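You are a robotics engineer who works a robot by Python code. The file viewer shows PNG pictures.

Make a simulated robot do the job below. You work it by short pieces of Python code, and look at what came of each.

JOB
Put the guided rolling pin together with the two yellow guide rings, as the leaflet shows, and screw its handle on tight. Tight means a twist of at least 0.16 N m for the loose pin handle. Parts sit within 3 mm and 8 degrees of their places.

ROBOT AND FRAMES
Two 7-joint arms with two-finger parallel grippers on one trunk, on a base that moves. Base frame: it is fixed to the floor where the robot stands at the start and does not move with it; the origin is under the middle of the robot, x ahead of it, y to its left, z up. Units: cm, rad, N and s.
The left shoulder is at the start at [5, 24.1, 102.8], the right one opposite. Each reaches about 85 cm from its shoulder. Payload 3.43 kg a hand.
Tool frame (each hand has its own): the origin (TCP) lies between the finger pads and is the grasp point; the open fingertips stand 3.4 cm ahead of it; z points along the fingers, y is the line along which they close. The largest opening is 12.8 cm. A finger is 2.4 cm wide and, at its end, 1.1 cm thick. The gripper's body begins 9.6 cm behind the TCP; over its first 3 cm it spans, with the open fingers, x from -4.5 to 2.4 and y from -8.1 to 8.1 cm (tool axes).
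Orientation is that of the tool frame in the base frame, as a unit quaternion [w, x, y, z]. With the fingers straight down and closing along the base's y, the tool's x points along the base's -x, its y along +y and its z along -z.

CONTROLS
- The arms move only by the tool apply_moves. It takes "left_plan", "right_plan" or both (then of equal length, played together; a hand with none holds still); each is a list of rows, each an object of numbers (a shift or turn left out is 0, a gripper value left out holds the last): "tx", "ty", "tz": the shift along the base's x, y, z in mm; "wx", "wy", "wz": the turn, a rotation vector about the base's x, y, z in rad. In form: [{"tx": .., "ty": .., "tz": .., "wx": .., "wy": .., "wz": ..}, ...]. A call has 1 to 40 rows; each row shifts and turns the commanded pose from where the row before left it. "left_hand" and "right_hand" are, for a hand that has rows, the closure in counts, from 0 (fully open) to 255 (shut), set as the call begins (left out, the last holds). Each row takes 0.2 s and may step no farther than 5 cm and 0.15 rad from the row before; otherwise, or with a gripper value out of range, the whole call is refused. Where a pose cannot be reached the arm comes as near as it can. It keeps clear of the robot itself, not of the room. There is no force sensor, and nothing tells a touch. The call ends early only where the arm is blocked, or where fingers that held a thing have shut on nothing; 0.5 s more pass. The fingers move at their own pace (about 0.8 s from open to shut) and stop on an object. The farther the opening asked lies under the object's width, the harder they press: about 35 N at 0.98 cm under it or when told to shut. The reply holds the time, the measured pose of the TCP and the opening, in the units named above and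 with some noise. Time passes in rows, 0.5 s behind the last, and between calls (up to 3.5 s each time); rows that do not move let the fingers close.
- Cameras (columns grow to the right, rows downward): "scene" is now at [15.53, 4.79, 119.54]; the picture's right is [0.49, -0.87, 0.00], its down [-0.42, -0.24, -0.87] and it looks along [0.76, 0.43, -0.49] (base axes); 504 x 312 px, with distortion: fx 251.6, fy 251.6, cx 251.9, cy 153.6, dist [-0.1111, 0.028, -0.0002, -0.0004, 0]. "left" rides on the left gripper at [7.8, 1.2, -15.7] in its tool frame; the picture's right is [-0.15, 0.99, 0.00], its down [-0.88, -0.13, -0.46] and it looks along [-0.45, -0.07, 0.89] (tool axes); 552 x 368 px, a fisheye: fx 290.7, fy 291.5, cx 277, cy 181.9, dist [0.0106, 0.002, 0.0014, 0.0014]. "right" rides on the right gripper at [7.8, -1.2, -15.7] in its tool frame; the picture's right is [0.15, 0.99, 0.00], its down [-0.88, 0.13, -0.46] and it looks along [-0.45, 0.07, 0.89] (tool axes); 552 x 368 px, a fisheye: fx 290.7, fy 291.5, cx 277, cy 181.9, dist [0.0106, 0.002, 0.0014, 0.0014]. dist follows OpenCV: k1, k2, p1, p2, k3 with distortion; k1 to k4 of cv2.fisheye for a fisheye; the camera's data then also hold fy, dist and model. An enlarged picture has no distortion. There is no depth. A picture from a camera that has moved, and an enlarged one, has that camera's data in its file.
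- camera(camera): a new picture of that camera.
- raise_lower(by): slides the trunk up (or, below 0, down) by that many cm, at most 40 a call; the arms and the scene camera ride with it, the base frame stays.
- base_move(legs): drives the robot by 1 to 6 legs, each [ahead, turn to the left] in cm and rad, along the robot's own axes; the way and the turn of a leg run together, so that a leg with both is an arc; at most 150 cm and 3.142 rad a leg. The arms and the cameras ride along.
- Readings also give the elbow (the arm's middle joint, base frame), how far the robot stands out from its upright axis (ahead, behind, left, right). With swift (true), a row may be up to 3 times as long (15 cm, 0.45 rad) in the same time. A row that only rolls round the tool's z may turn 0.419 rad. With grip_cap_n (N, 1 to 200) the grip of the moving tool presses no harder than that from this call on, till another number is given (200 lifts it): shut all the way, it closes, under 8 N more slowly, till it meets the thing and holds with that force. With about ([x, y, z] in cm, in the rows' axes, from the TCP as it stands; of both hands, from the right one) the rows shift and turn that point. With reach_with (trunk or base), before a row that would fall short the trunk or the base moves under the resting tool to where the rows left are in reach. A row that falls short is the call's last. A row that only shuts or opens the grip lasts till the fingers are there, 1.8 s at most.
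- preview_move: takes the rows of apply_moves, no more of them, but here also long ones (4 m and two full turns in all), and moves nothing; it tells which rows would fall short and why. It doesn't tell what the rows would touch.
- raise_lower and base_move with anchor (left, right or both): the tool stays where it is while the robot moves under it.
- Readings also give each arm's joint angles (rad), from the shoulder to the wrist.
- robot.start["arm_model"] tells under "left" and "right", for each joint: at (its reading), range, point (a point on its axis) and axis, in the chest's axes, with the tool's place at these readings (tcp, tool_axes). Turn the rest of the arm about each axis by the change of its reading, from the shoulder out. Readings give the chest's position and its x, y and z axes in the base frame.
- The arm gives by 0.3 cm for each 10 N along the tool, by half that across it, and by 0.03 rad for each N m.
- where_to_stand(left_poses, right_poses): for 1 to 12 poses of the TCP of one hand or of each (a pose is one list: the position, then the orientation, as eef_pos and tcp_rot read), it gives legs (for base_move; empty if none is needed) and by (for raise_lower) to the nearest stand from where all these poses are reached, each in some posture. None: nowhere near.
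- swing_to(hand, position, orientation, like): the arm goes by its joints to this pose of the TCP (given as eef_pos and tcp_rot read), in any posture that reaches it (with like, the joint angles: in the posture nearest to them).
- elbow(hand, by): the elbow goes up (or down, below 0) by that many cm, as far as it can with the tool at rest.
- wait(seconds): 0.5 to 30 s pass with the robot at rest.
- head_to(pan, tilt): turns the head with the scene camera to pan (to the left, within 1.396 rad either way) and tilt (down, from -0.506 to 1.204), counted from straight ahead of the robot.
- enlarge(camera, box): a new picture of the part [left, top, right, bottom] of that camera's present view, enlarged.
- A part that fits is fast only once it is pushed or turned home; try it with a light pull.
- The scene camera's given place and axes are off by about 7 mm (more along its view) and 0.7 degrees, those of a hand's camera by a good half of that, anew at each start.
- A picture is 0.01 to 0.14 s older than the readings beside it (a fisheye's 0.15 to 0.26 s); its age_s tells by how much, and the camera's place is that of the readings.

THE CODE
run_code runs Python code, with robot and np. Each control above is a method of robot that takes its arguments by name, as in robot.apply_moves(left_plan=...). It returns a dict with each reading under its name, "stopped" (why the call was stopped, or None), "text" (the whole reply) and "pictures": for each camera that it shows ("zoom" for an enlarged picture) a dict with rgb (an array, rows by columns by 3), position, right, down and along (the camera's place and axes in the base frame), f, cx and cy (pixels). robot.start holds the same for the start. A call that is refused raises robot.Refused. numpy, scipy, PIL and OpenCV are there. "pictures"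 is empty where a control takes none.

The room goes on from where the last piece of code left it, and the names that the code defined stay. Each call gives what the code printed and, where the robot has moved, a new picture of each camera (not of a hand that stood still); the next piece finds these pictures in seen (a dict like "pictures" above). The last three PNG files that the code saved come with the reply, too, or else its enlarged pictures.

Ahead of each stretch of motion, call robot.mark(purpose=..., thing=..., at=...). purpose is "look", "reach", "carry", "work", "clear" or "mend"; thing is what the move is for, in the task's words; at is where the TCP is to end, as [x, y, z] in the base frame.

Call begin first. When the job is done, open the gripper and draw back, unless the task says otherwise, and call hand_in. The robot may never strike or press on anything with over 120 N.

Request:
begin()

```text
The code runs in /workdir/runs/start0.
time_s: 0.0
left_eef_pos: [51.52, 24.08, 110.18]
left_tcp_rot: [0.0, 0.001, 1.0, 0.0]
left_grip_width: 12.79
left_joint angles: [2.244, 0.463, -1.761, 0.955, 2.009, -2.011, 0.534]
left_elbow: [27.7, 35.99, 120.28]
right_eef_pos: [31.45, -32.98, 107.74]
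right_tcp_rot: [0.0, 0.0, 1.0, 0.0]
right_grip_width: 12.8
right_joint angles: [0.108, 2.388, 0.358, 1.848, -0.649, 1.7, -2.69]
right_elbow: [4.73, -44.78, 126.01]
trunk travel left (down, up): [-19.9, 20.2]
robot x, y, heading: [0.11, 0.09, 0.002]
stands out: [56.3, 28.0, 42.8, 52.2]
chest position: [0.1, -0.05, 102.84]
chest axes: [[1.0, 0.0, 0.0], [0.0, 1.0, 0.0], [0.0, 0.0, 1.0]]
head pan, tilt: [0.511, 0.51]
at 0 s; pictures: scene, right, left
```

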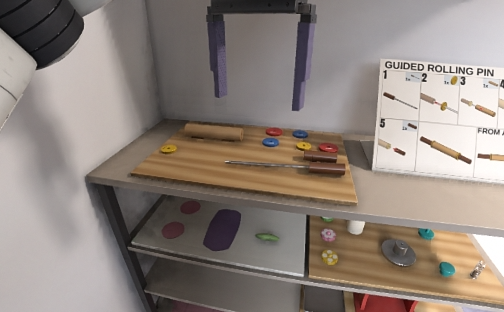

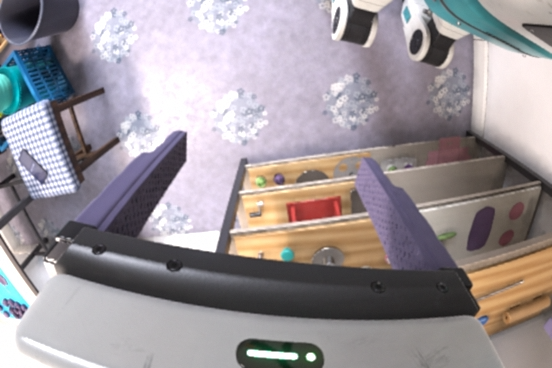

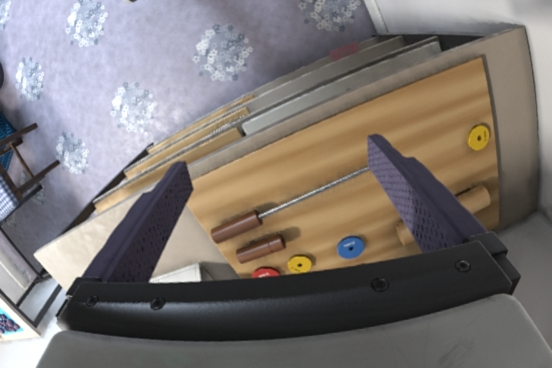

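```python
import numpy as np, cv2
from PIL import Image
print(robot.start.keys())
print(robot.start['text'])
print(robot.start['arm_model'])
for k,v in robot.start['pictures'].items():
    print(k,{a:b for a,b in v.items() if a!='rgb'})
r=robot.enlarge(camera='scene',box=[370,50,504,185])
Image.fromarray(r['pictures']['zoom']['rgb']).save('a.png')
r2=robot.enlarge(camera='scene',box=[140,105,360,205])
Image.fromarray(r2['pictures']['zoom']['rgb']).save('b.png')
print(r2['text'])
print({a:b for a,b in r2['pictures']['zoom'].items() if a!='rgb'}, r2['pictures']['zoom']['rgb'].shape)
```

```text
dict_keys(['stopped', 'text', 'time_s', 'left_eef_pos', 'left_tcp_rot', 'left_grip_width', 'left_joint angles', 'left_elbow', 'right_eef_pos', 'right_tcp_rot', 'right_grip_width', 'right_joint angles', 'right_elbow', 'trunk travel left (down, up)', 'robot x, y, heading', 'stands out', 'chest position', 'chest axes', 'head pan, tilt', 'pictures', 'arm_model'])
time_s: 0.0
left_eef_pos: [51.52, 24.08, 110.18]
left_tcp_rot: [0.0, 0.001, 1.0, 0.0]
left_grip_width: 12.79
left_joint angles: [2.244, 0.463, -1.761, 0.955, 2.009, -2.011, 0.534]
left_elbow: [27.7, 35.99, 120.28]
right_eef_pos: [31.45, -32.98, 107.74]
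right_tcp_rot: [0.0, 0.0, 1.0, 0.0]
right_grip_width: 12.8
right_joint angles: [0.108, 2.388, 0.358, 1.848, -0.649, 1.7, -2.69]
right_elbow: [4.73, -44.78, 126.01]
trunk travel left (down, up): [-19.9, 20.2]
robot x, y, heading: [0.11, 0.09, 0.002]
stands out: [56.3, 28.0, 42.8, 52.2]
chest position: [0.1, -0.05, 102.84]
chest axes: [[1.0, 0.0, 0.0], [0.0, 1.0, 0.0], [0.0, 0.0, 1.0]]
head pan, tilt: [0.511, 0.51]
{'left': {'at': [2.24502, 0.46216, -1.76086, 0.95557, 2.00852, -2.0101, 0.53355], 'range': [[-1.15192, 2.96706], [-0.40143, 2.56563], [-2.56563, 2.56563], [0.03491, 2.51327], [-2.86234, 2.86234], [-2.00713, 2.00713], [-3.00197, 3.00197]], 'point': [[5.0, 17.67, 0.0], [5.0, 24.11, 0.0], [11.5, 28.26, 5.2], [27.6, 36.18, 17.57], [35.69, 33.5, 22.42], [51.58, 24.11, 31.1], [51.58, 24.11, 25.6]], 'axis': [[0.0, -1.0, 0.0], [-0.6243, 0.0, 0.7812], [-0.6992, -0.4459, -0.5588], [0.5473, 0.1691, -0.8197], [-0.7792, 0.4604, -0.4253], [-0.5086, -0.861, 0.0], [0.0, 0.0, 1.0]], 'slides': [False, False, False, False, False, False, False], 'tcp': [51.58, 24.11, 7.5], 'tool_axes': [[-1.0, 0.0, 0.0], [0.0, 1.0, 0.0], [0.0, 0.0, -1.0]]}, 'right': {'at': [0.10838, 2.38744, 0.35727, 1.84778, -0.64961, 1.69925, -2.68955], 'range': [[-1.15192, 2.96706], [-0.40143, 2.56563], [-2.56563, 2.56563], [0.03491, 2.51327], [-2.86234, 2.86234], [-2.00713, 2.00713], [-3.00197, 3.00197]], 'point': [[5.0, -17.68, 0.0], [5.0, -24.12, 0.0], [4.27, -30.48, 6.74], [4.37, -44.83, 23.14], [13.28, -41.86, 25.95], [31.48, -33.04, 28.57], [31.48, -33.04, 23.07]], 'axis': [[0.0, -1.0, 0.0], [-0.9941, 0.0, -0.1082], [-0.0789, -0.6847, 0.7246], [-0.4172, 0.6828, 0.5998], [0.8925, 0.4324, 0.1285], [-0.436, 0.8999, -0.0001], [0.0003, 0.0001, -1.0]], 'slides': [False, False, False, False, False, False, False],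 'tcp': [31.49, -33.03, 4.97], 'tool_axes': [[-1.0, 0.0008, -0.0003], [0.0008, 1.0, 0.0001], [0.0003, 0.0001, -1.0]]}}
scene {'position': array([ 15.53,   4.79, 119.54]), 'right': array([ 0.4895, -0.872 ,  0.    ]), 'down': array([-0.425 , -0.2386, -0.8732]), 'along': array([ 0.7614,  0.4274, -0.4874]), 'f': 251.6, 'cx': 251.9, 'cy': 153.6, 'fy': 251.6, 'dist': array([-0.1111,  0.028 , -0.0002, -0.0004,  0.    ]), 'model': 'radial', 'age_s': 0.121}
right {'position': array([ 23.76, -34.21, 123.55]), 'right': array([-0.1457,  0.9893, -0.0014]), 'down': array([0.8798, 0.1303, 0.4571]), 'along': array([ 0.4523,  0.0654, -0.8895]), 'f': 290.7, 'cx': 277.0, 'cy': 181.9, 'fy': 291.5, 'dist': array([0.0106, 0.002 , 0.0014, 0.0014]), 'model': 'fisheye', 'age_s': 0.207}
left {'position': array([ 43.78,  25.25, 126.  ]), 'right': array([ 1.472e-01,  9.891e-01, -3.000e-04]), 'down': array([ 0.8809, -0.131 ,  0.4548]), 'along': array([ 0.4498, -0.0672, -0.8906]), 'f': 290.7, 'cx': 277.0, 'cy': 181.9, 'fy': 291.5, 'dist': array([0.0106, 0.002 , 0.0014, 0.0014]), 'model': 'fisheye', 'age_s': 0.234}
2.23 times; it has an f, cx and cy of its own
{'position': array([ 15.53,   4.79, 119.54]), 'right': array([ 0.4895, -0.872 ,  0.    ]), 'down': array([-0.425 , -0.2386, -0.8732]), 'along': array([ 0.7614,  0.4274, -0.4874]), 'f': 561.7, 'cx': 256.3, 'cy': 152.9, 'age_s': 0.121} (313, 504, 3)
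at 0 s; pictures: a.png, b.png
```

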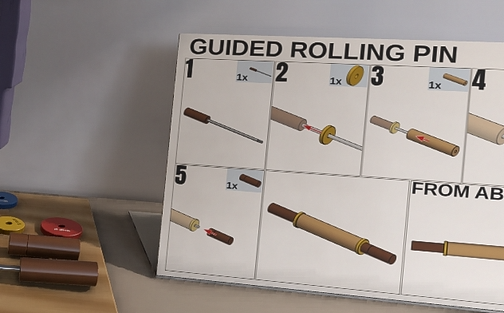

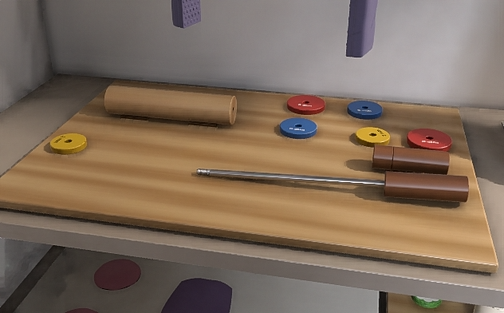

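```python
import pickle
P={}
def zoom(cam,box,name=None,save=None):
    r=robot.enlarge(camera=cam,box=[int(b) for b in box]); p=r['pictures']['zoom']
    if name: P[name]=p
    if save: Image.fromarray(p['rgb']).resize((p['rgb'].shape[1]*2,p['rgb'].shape[0]*2),Image.LANCZOS).save(save)
    return p
P['s0']=robot.start['pictures']['scene'];P['l0']=robot.start['pictures']['left'];P['r0']=robot.start['pictures']['right']
p=zoom('scene',[255,120,355,182],'sA','a.png')
p=zoom('scene',[150,110,250,172],'sB','b.png')
p=zoom('left',[190,170,370,290],'lA','c.png')
for n in ['sA','sB','lA']: print({a:b for a,b in P[n].items() if a!='rgb'})
```

```text
{'position': array([ 15.53,   4.79, 119.54]), 'right': array([ 0.4895, -0.872 ,  0.    ]), 'down': array([-0.425 , -0.2386, -0.8732]), 'along': array([ 0.7614,  0.4274, -0.4874]), 'f': 1240.9, 'cx': -15.5, 'cy': 169.4, 'age_s': 0.121}
{'position': array([ 15.53,   4.79, 119.54]), 'right': array([ 0.4895, -0.872 ,  0.    ]), 'down': array([-0.425 , -0.2386, -0.8732]), 'along': array([ 0.7614,  0.4274, -0.4874]), 'f': 1242.0, 'cx': 513.4, 'cy': 219.9, 'age_s': 0.121}
{'position': array([ 43.78,  25.25, 126.  ]), 'right': array([ 1.472e-01,  9.891e-01, -3.000e-04]), 'down': array([ 0.8809, -0.131 ,  0.4548]), 'along': array([ 0.4498, -0.0672, -0.8906]), 'f': 823.7, 'cx': 265.8, 'cy': 127.5, 'age_s': 0.234}
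at 0 s; pictures: a.png, b.png, c.png
```

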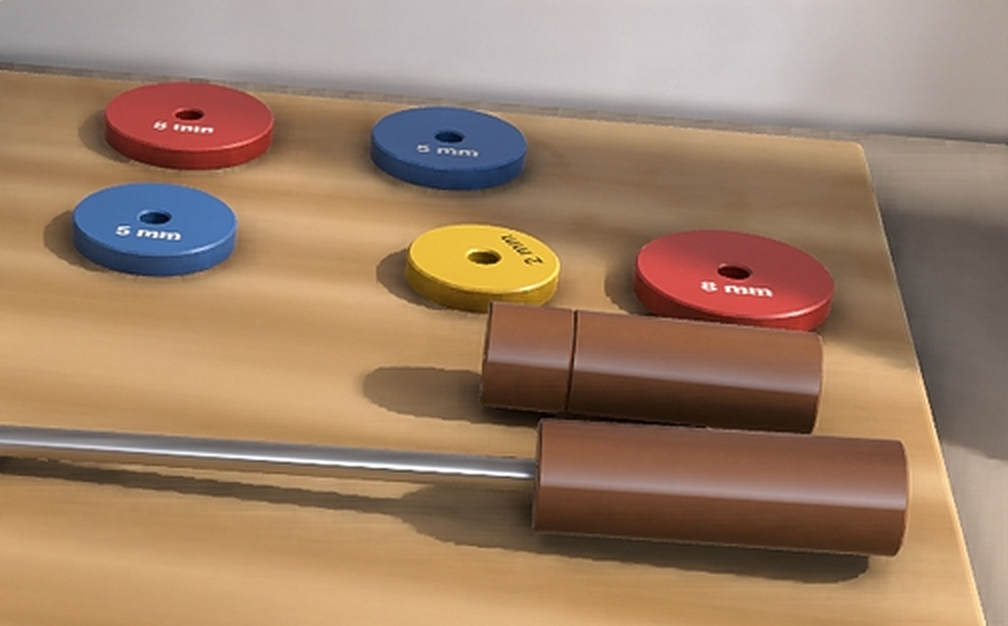

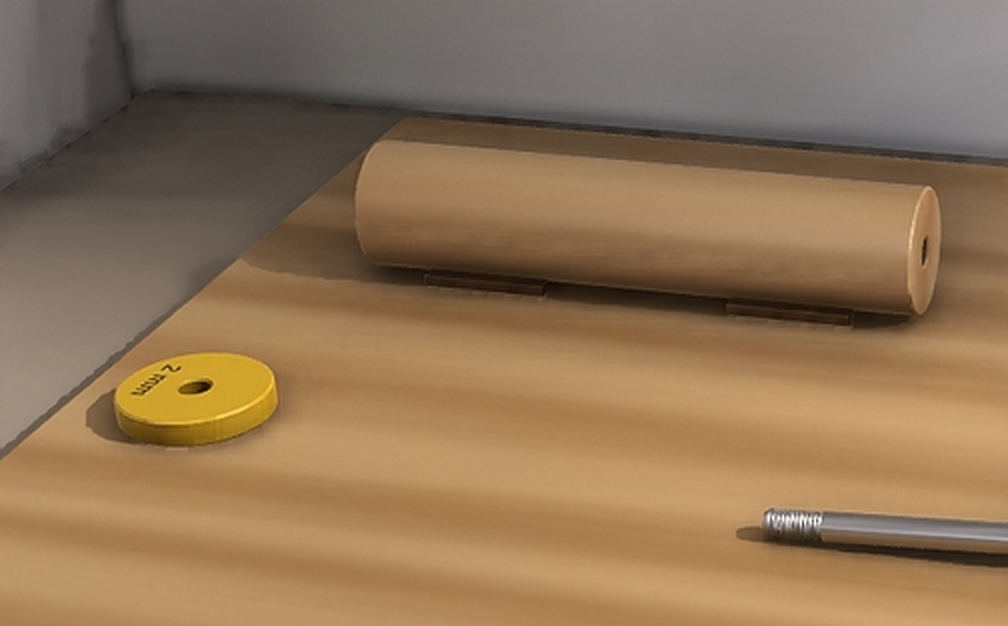

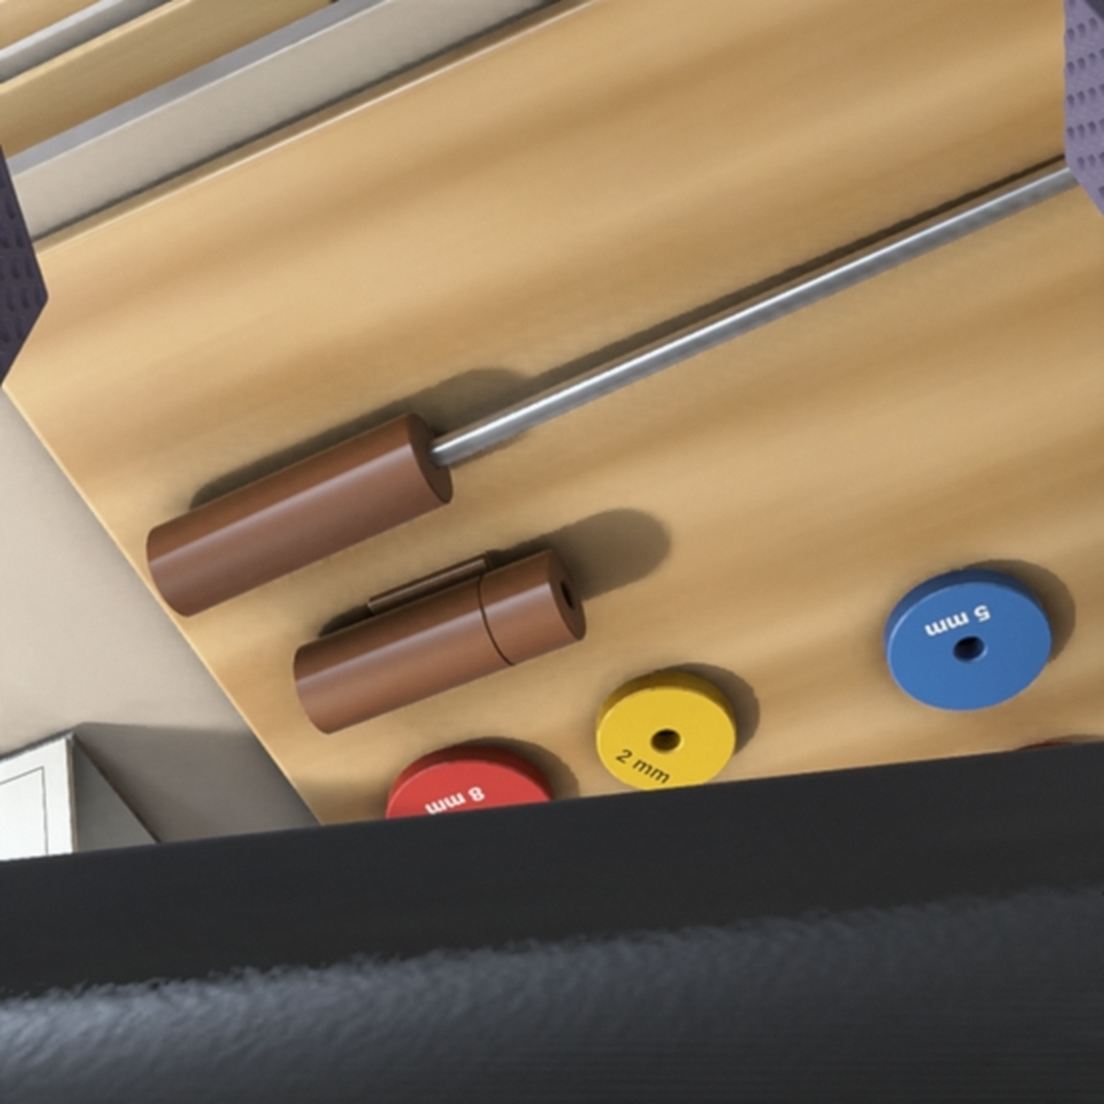

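```python
p=zoom('left',[380,90,520,260],'lB','b.png')
p=zoom('scene',[120,105,370,215],'sAll')
p=zoom('left',[160,30,520,290],'lAll','c.png')
robot.mark(purpose='look',thing='the leaflet',at=[51.5,24.1,110.2])
r=robot.head_to(pan=0.0,tilt=0.45)
print(r['text'])
P['s1']=r['pictures'].get('scene')
print(r['pictures'].keys())
```

```text
time_s: 1.3
left_eef_pos: [51.52, 24.08, 110.18]
left_tcp_rot: [0.0, 0.001, 1.0, 0.0]
left_grip_width: 12.79
left_joint angles: [2.244, 0.463, -1.761, 0.955, 2.009, -2.011, 0.534]
left_elbow: [27.7, 35.99, 120.28]
right_eef_pos: [31.45, -32.98, 107.74]
right_tcp_rot: [0.0, 0.0, 1.0, 0.0]
right_grip_width: 12.8
right_joint angles: [0.108, 2.388, 0.358, 1.848, -0.649, 1.7, -2.69]
right_elbow: [4.73, -44.78, 126.01]
trunk travel left (down, up): [-19.9, 20.2]
robot x, y, heading: [0.11, 0.09, 0.002]
stands out: [56.3, 28.0, 42.8, 52.2]
chest position: [0.1, -0.05, 102.84]
chest axes: [[1.0, 0.0, 0.0], [0.0, 1.0, 0.0], [0.0, 0.0, 1.0]]
head pan, tilt: [0.002, 0.45]
dict_keys([])
at 1 s; pictures: scene, b.png, c.png
```

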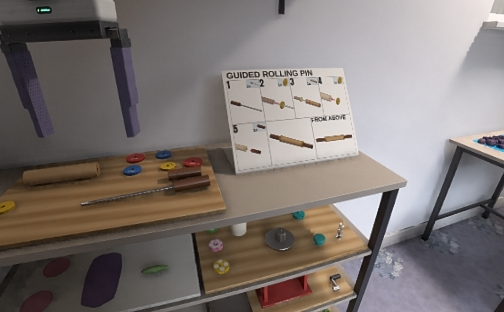

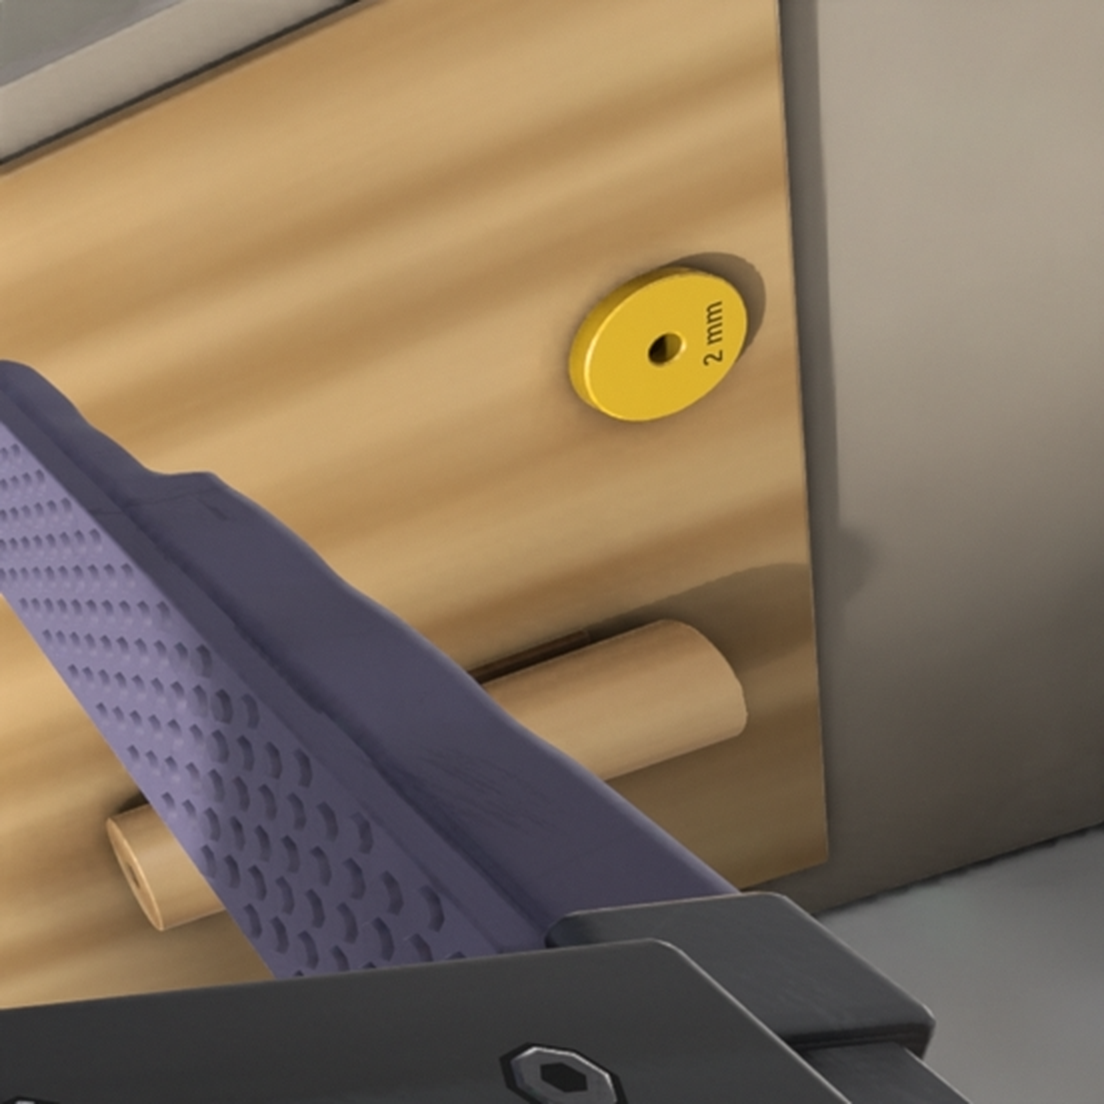

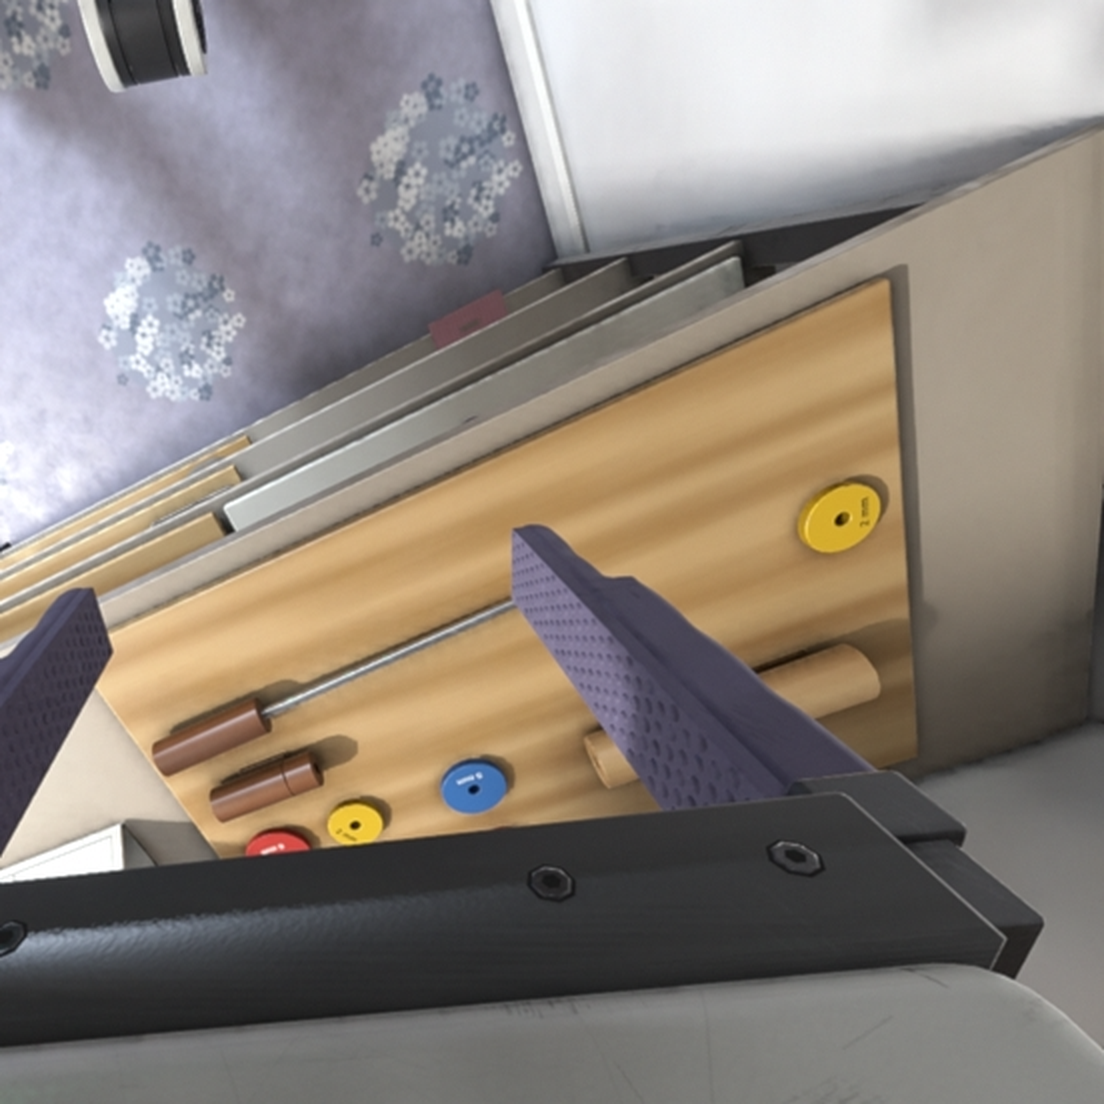

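```python
P['s1']=seen['scene']
p=zoom('scene',[220,62,362,176],'leaf','a.png')
p=zoom('scene',[222,74,295,122],None,'b.png')
p=zoom('scene',[285,74,358,122],None,'c.png')
```

```text
at 1 s; pictures: a.png, b.png, c.png
```

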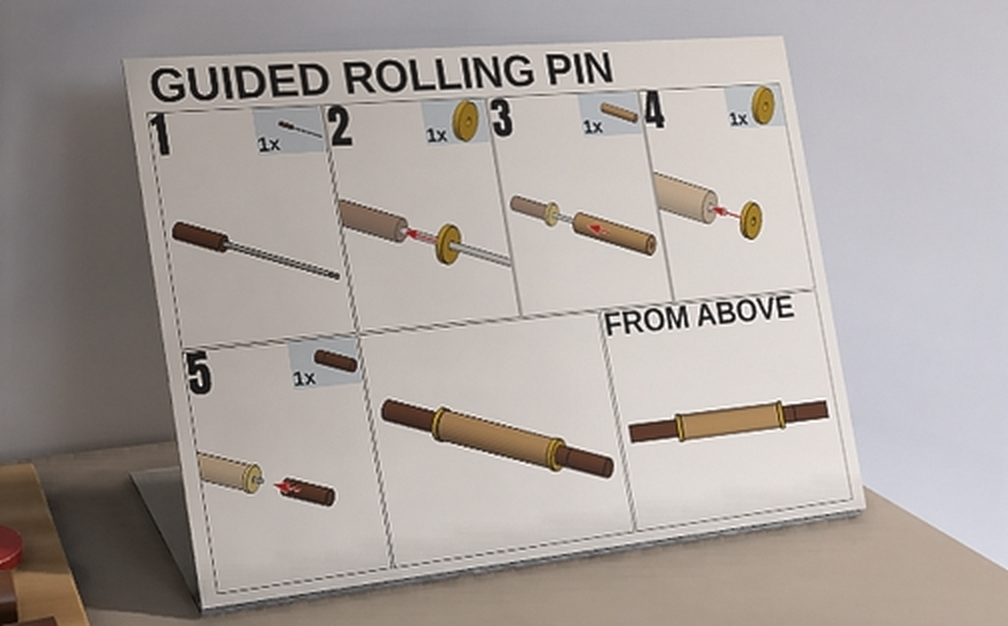

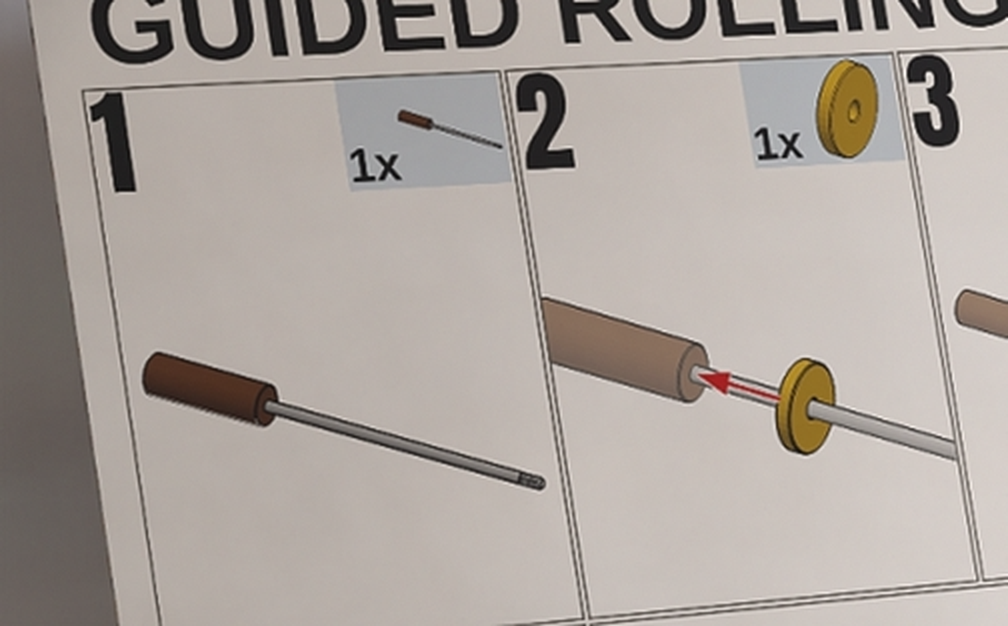

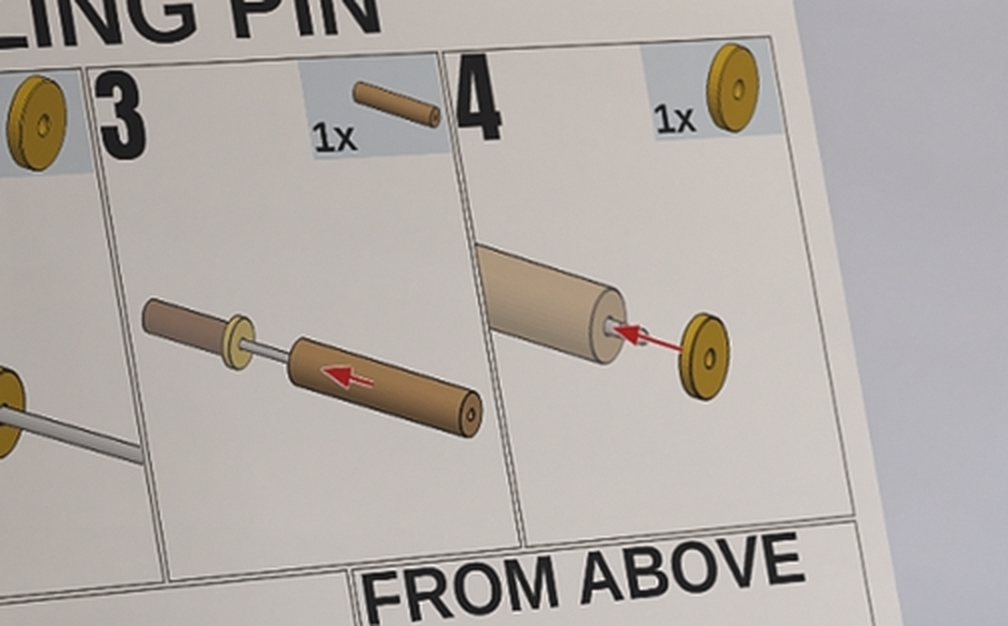

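```python
p=zoom('scene',[225,118,300,172],None,'a.png')
p=zoom('scene',[265,112,360,170],None,'b.png')
p=zoom('scene',[70,140,230,220],'s1A','c.png')
```

```text
at 1 s; pictures: a.png, b.png, c.png
```

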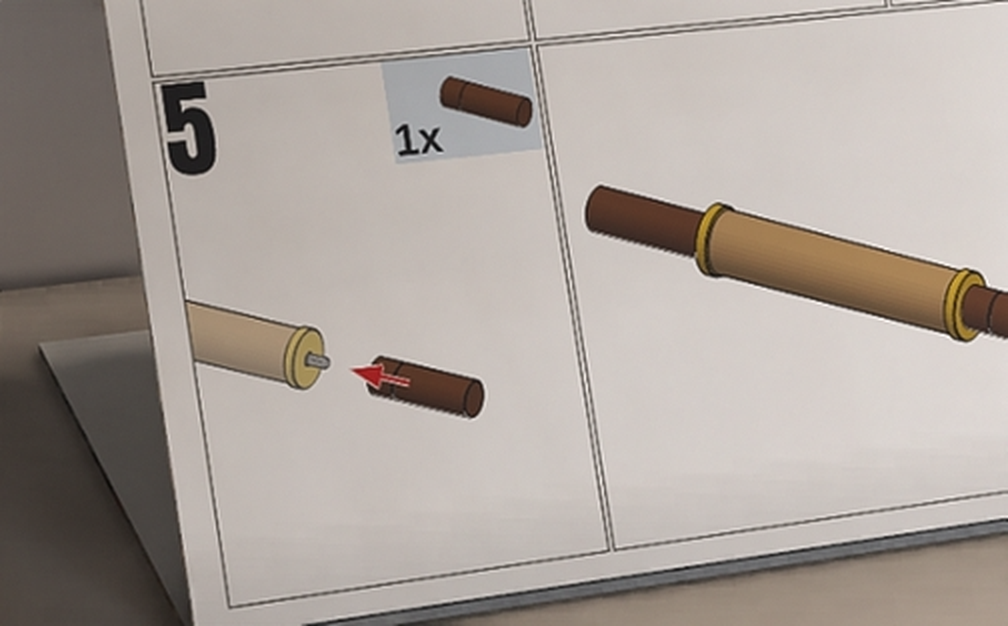

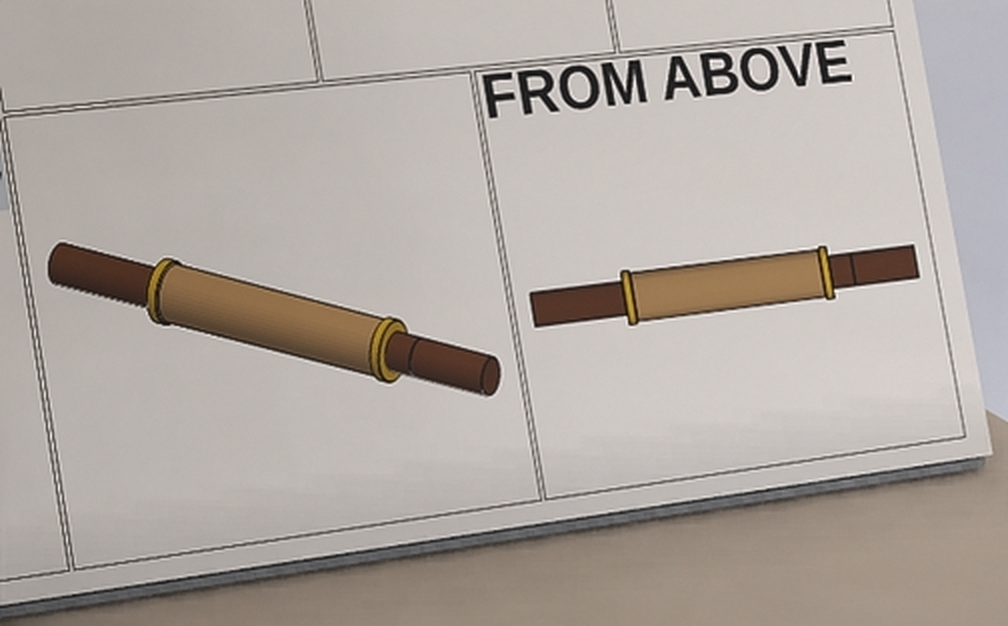

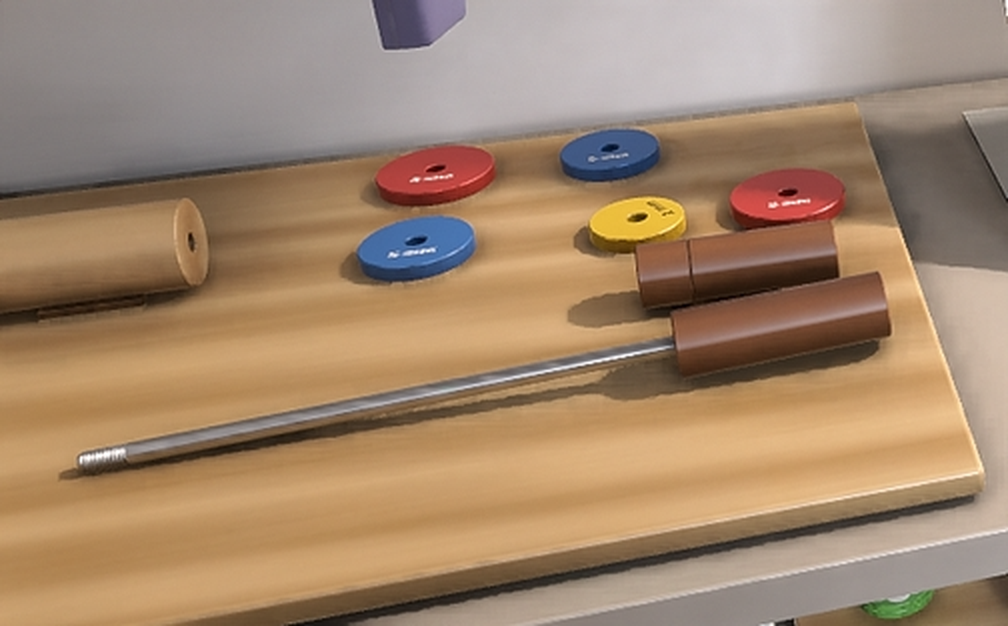

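```python
from scipy.spatial.transform import Rotation as Rot
from scipy.optimize import least_squares
np.set_printoptions(precision=3,suppress=True,linewidth=160)
def Rc(p):
    M=np.array([p['right'],p['down'],p['along']]).T
    U,S,V=np.linalg.svd(M); return U@V
def ray(p,u,v,s=2):
    u=(u+0.5)/s-0.5; v=(v+0.5)/s-0.5
    if 'model' in p:
        K=np.array([[p['f'],0,p['cx']],[0,p['fy'],p['cy']],[0,0,1.]])
        pt=np.array([[[u,v]]],float)
        x=(cv2.fisheye.undistortPoints(pt,K,np.array(p['dist'])) if p['model']=='fisheye' else cv2.undistortPoints(pt,K,np.array(p['dist'])))[0,0]
    else: x=[(u-p['cx'])/p['f'],(v-p['cy'])/p['f']]
    d=Rc(p)@np.array([x[0],x[1],1]); return np.array(p['position'],float),d/np.linalg.norm(d)
def proj(p,X,s=2):
    X=np.atleast_2d(X); c=(X-p['position'])@Rc(p)
    if 'model' in p:
        K=np.array([[p['f'],0,p['cx']],[0,p['fy'],p['cy']],[0,0,1.]])
        if p['model']=='fisheye': uv=cv2.fisheye.projectPoints(c[None].astype(float),np.zeros(3),np.zeros(3),K,np.array(p['dist']))[0].reshape(-1,2)
        else: uv=cv2.projectPoints(c.astype(float),np.zeros(3),np.zeros(3),K,np.array(p['dist']))[0].reshape(-1,2)
    else: uv=np.c_[c[:,0]/c[:,2]*p['f']+p['cx'],c[:,1]/c[:,2]*p['f']+p['cy']]
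    return (uv+0.5)*s-0.5
def tri(obs):
    A=np.zeros((3,3));b=np.zeros(3);rs=[]
    for o in obs:
        c,d=ray(P[o[0]],*o[1:]); M=np.eye(3)-np.outer(d,d);A+=M;b+=M@c;rs.append((c,M))
    X=np.linalg.solve(A,b); return X,np.array([np.linalg.norm(M@(X-c)) for c,M in rs])
def onz(n,u,v,z,s=2):
    c,d=ray(P[n],u,v,s); return c+d*(z-c[2])/d[2]
print('yA',tri([('sA',484,257),('lA',666,739),('s1A',637,217)]))
print('blue',tri([('sA',153,217),('lA',968,648),('s1A',415,241)]))
print('yB',tri([('sB',195,386),('lB',666,348)]))
print('rodroot',tri([('sA',537,470),('lA',433,456)]))
print('barrel hole',tri([('sB',924,250),('lB',134,875),('s1A',191,241)]))
print('board corner far left',tri([('sB',405,118),('lB',828,860)]))
print(P['s1']['position'])
```

```text
yA (array([81.836, 24.335, 85.147]), array([0.399, 0.73 , 0.852]))
blue (array([79.445, 34.254, 85.117]), array([0.34 , 0.838, 0.917]))
yB (array([61.447, 59.251, 84.138]), array([0.272, 0.272]))
rodroot (array([70.301, 18.479, 85.358]), array([0.202, 0.202]))
barrel hole (array([77.27 , 43.444, 86.243]), array([0.323, 0.826, 0.934]))
board corner far left (array([84.371, 71.51 , 82.463]), array([0.313, 0.313]))
[ 16.92   0.03 120.11]
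at 1 s; pictures: none, as the robot has not moved
```

```python
zb=84.0
pts={'board FL':onz('lAll',888,279,zb),'board BL':onz('lAll',917,755,zb),'board FR':onz('s1A',980,472,zb),'board BR':onz('s1A',856,103,zb),
'table FL':onz('s0',86,178,83,1),'table FL(l)':onz('l0',525,27,83,1),'table BL':onz('s0',165,119,83,1),'table FR':onz('s1',407,181,83,1),
'leaf L':onz('leaf',203,610,83),'leaf R':onz('leaf',866,508,83),'rodtip':onz('sB',763,522,84.4),'rodtip1':onz('s1A',77,461,84.4),
'wall floor a':onz('lAll',555,262,0),'wall floor b':onz('lAll',490,0,0),
'hend':onz('lA',165,575,85.5),'hroot':onz('lA',433,456,85.5),'lh end':onz('lA',312,692,85.5),'lh hole':onz('lA',567,594,85.5),
'bar R':onz('lB',134,875,86.1),'bar L':onz('lB',712,677,86.1),'yA':onz('lA',666,739,84.7),'yB':onz('lB',666,348,84.7),'blue':onz('lA',968,648,84.7)}
for k,v in pts.items(): print(k,v)
e=pts['board FL']-pts['board FR']; print(np.arctan2(-e[0],e[1]),np.linalg.norm(e))
e=pts['table FL']-pts['table FR']; print(np.arctan2(-e[0],e[1]),np.linalg.norm(e))
e=pts['board BL']-pts['board FL']; print(np.arctan2(e[1],e[0]),np.linalg.norm(e))
Image.fromarray(P['r0']['rgb']).resize((1104,736),Image.LANCZOS).save('a.png')
Image.fromarray(P['l0']['rgb']).resize((1104,736),Image.LANCZOS).save('b.png')
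Image.fromarray(P['s0']['rgb']).resize((1008,624),Image.LANCZOS).save('c.png')
```

```text
board FL [47.331 58.424 84.   ]
board BL [82.992 69.506 84.   ]
board FR [62.731  6.212 84.   ]
board BR [97.551 17.061 84.   ]
table FL [39.589 68.589 83.   ]
table FL(l) [41.394 70.33  83.   ]
table BL [80.42  81.403 83.   ]
table FR [ 75.687 -44.252  83.   ]
leaf L [80.235  4.816 83.   ]
leaf R [ 93.099 -36.485  83.   ]
rodtip [62.873 39.673 84.4  ]
rodtip1 [62.804 41.047 84.4  ]
wall floor a [43.493 68.389  0.   ]
wall floor b [ 8.467 58.065  0.   ]
hend [73.453  9.45  85.5  ]
hroot [70.36  18.333 85.5  ]
lh end [78.678 12.94  85.5  ]
lh hole [75.987 21.533 85.5  ]
bar R [78.158 43.056 86.1  ]
bar L [72.64  61.465 86.1  ]
yA [83.071 23.872 84.7  ]
yB [61.338 58.532 84.7  ]
blue [80.663 33.871 84.7  ]
0.2868196235926616 54.435716462734845
0.30961319566354517 118.47474475523474
0.3013015262733954 37.34285445801388
at 1 s; pictures: a.png, b.png, c.png
```

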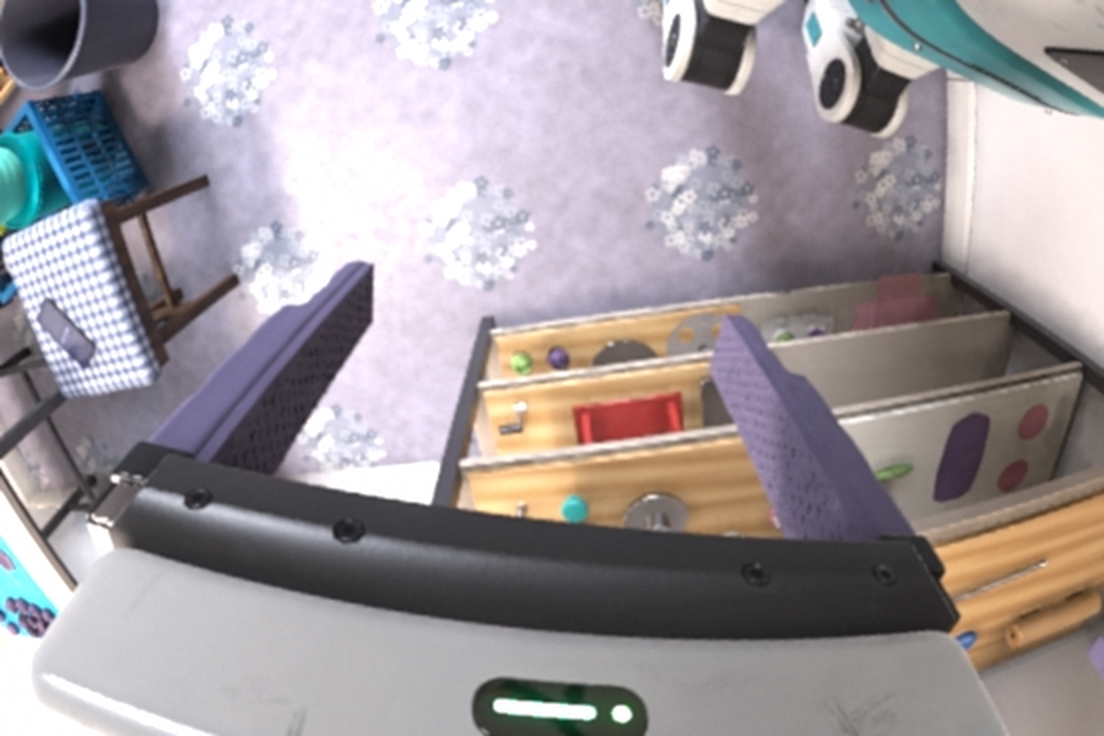

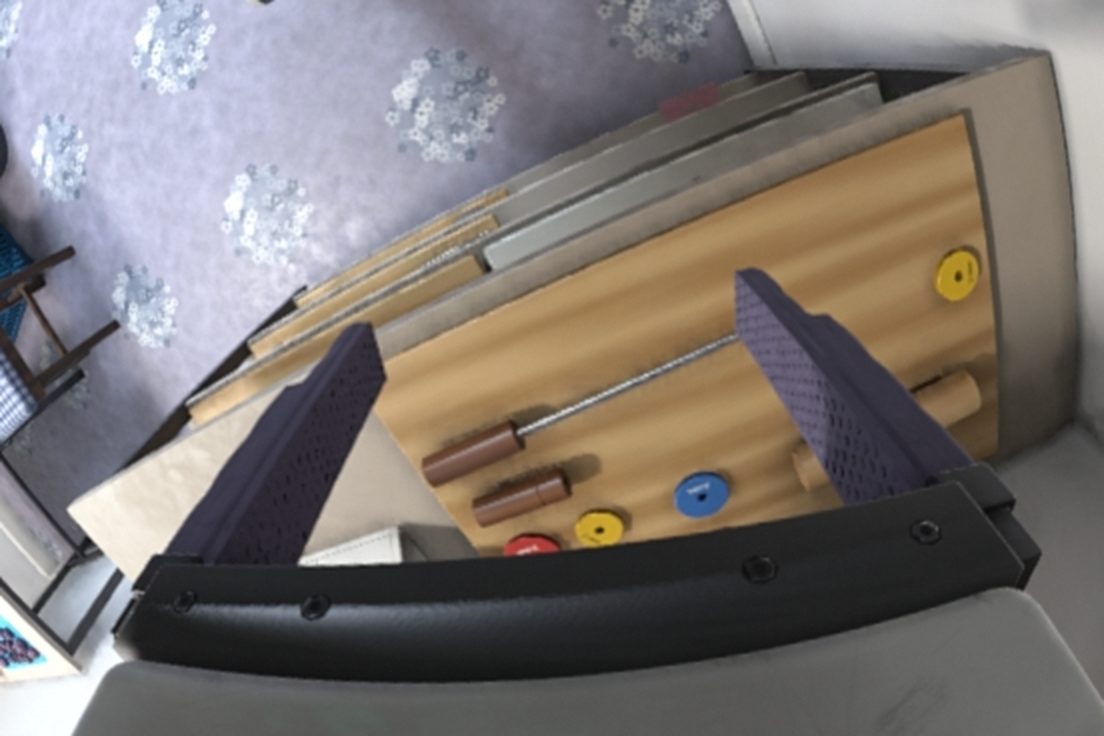

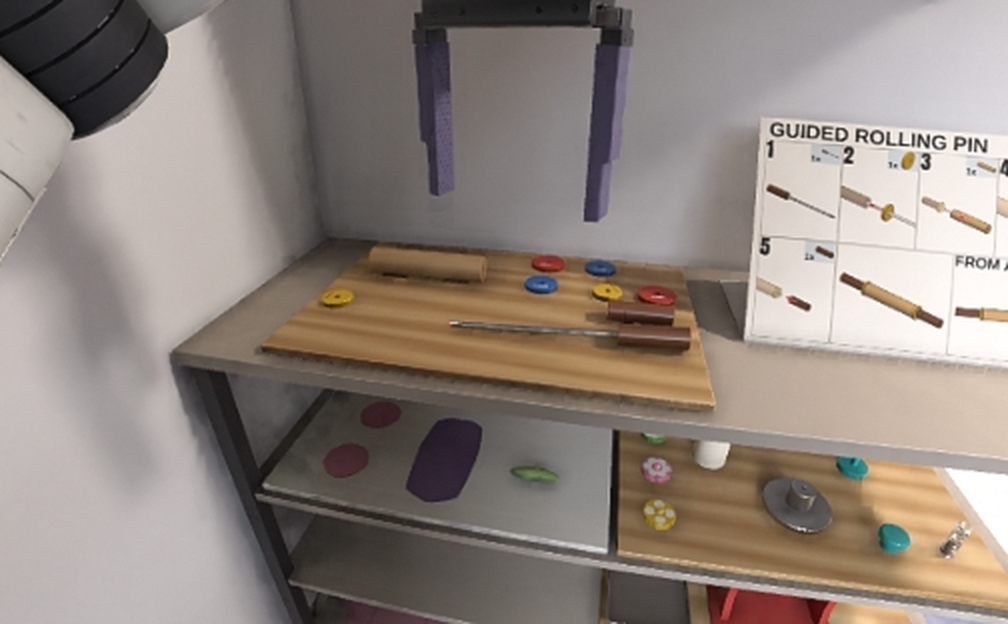

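```python
TH=0.297
U=np.array([np.cos(TH),np.sin(TH),0]);V=np.array([-np.sin(TH),np.cos(TH),0]);Z=np.array([0,0,1.])
RT=np.array([U,V,Z]).T
def T(p): return np.asarray(p)@RT
def B(p): return np.asarray(p,float)@RT.T
for k,v in pts.items(): print(k,T(v))
print('wheels',onz('r0',735,93,7),onz('r0',885,135,7),onz('r0',668,78,7),onz('lAll',160,85,7))
AM=robot.start['arm_model']
def fk(h,q):
    m=AM[h];R=np.eye(3);t=np.zeros(3);ps=[];ax=[]
    for i in range(7):
        p=R@np.array(m['point'][i])+t;a=R@np.array(m['axis'][i]);a/=np.linalg.norm(a)
        ps.append(p);ax.append(a)
        Ri=Rot.from_rotvec(a*(q[i]-m['at'][i])).as_matrix()
        R=Ri@R;t=Ri@(t-p)+p
    return R@np.array(m['tcp'])+t,R@np.array(m['tool_axes']).T,np.array(ps),np.array(ax)
p=zoom('scene',[0,0,170,145],'s1g','a.png')
p=zoom('scene',[95,95,160,145],'s1f','b.png')
p=zoom('right',[300,0,552,140],'r0w','c.png')
```

```text
board FL [62.357 42.015 84.   ]
board BL [99.699 42.175 84.   ]
board FR [ 61.803 -12.418  84.   ]
board BR [ 98.273 -12.234  84.   ]
table FL [57.929 54.001 83.   ]
table FL(l) [60.164 55.136 83.   ]
table BL [100.722  54.304  83.   ]
table FR [ 59.423 -64.465  83.   ]
leaf L [ 78.131 -18.876  83.   ]
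leaf R [ 78.345 -62.134  83.   ]
rodtip [71.731 19.536 84.4  ]
rodtip1 [72.067 20.871 84.4  ]
wall floor a [61.603 52.666  0.   ]
wall floor b [25.089 53.045  0.   ]
hend [ 73.003 -12.461  85.5  ]
hroot [72.645 -3.061 85.5  ]
lh end [ 79.021 -10.652  85.5  ]
lh hole [78.962 -1.648 85.5  ]
bar R [87.337 18.297 86.1  ]
bar L [87.448 37.516 86.1  ]
yA [86.42  -1.484 84.7  ]
yB [75.782 38.018 84.7  ]
blue [87.044  8.782 84.7  ]
wheels [18.14   0.964  7.   ] [17.742 36.785  7.   ] [ 18.17  -12.931   7.   ] [12.655  9.007  7.   ]
at 1 s; pictures: a.png, b.png, c.png
```

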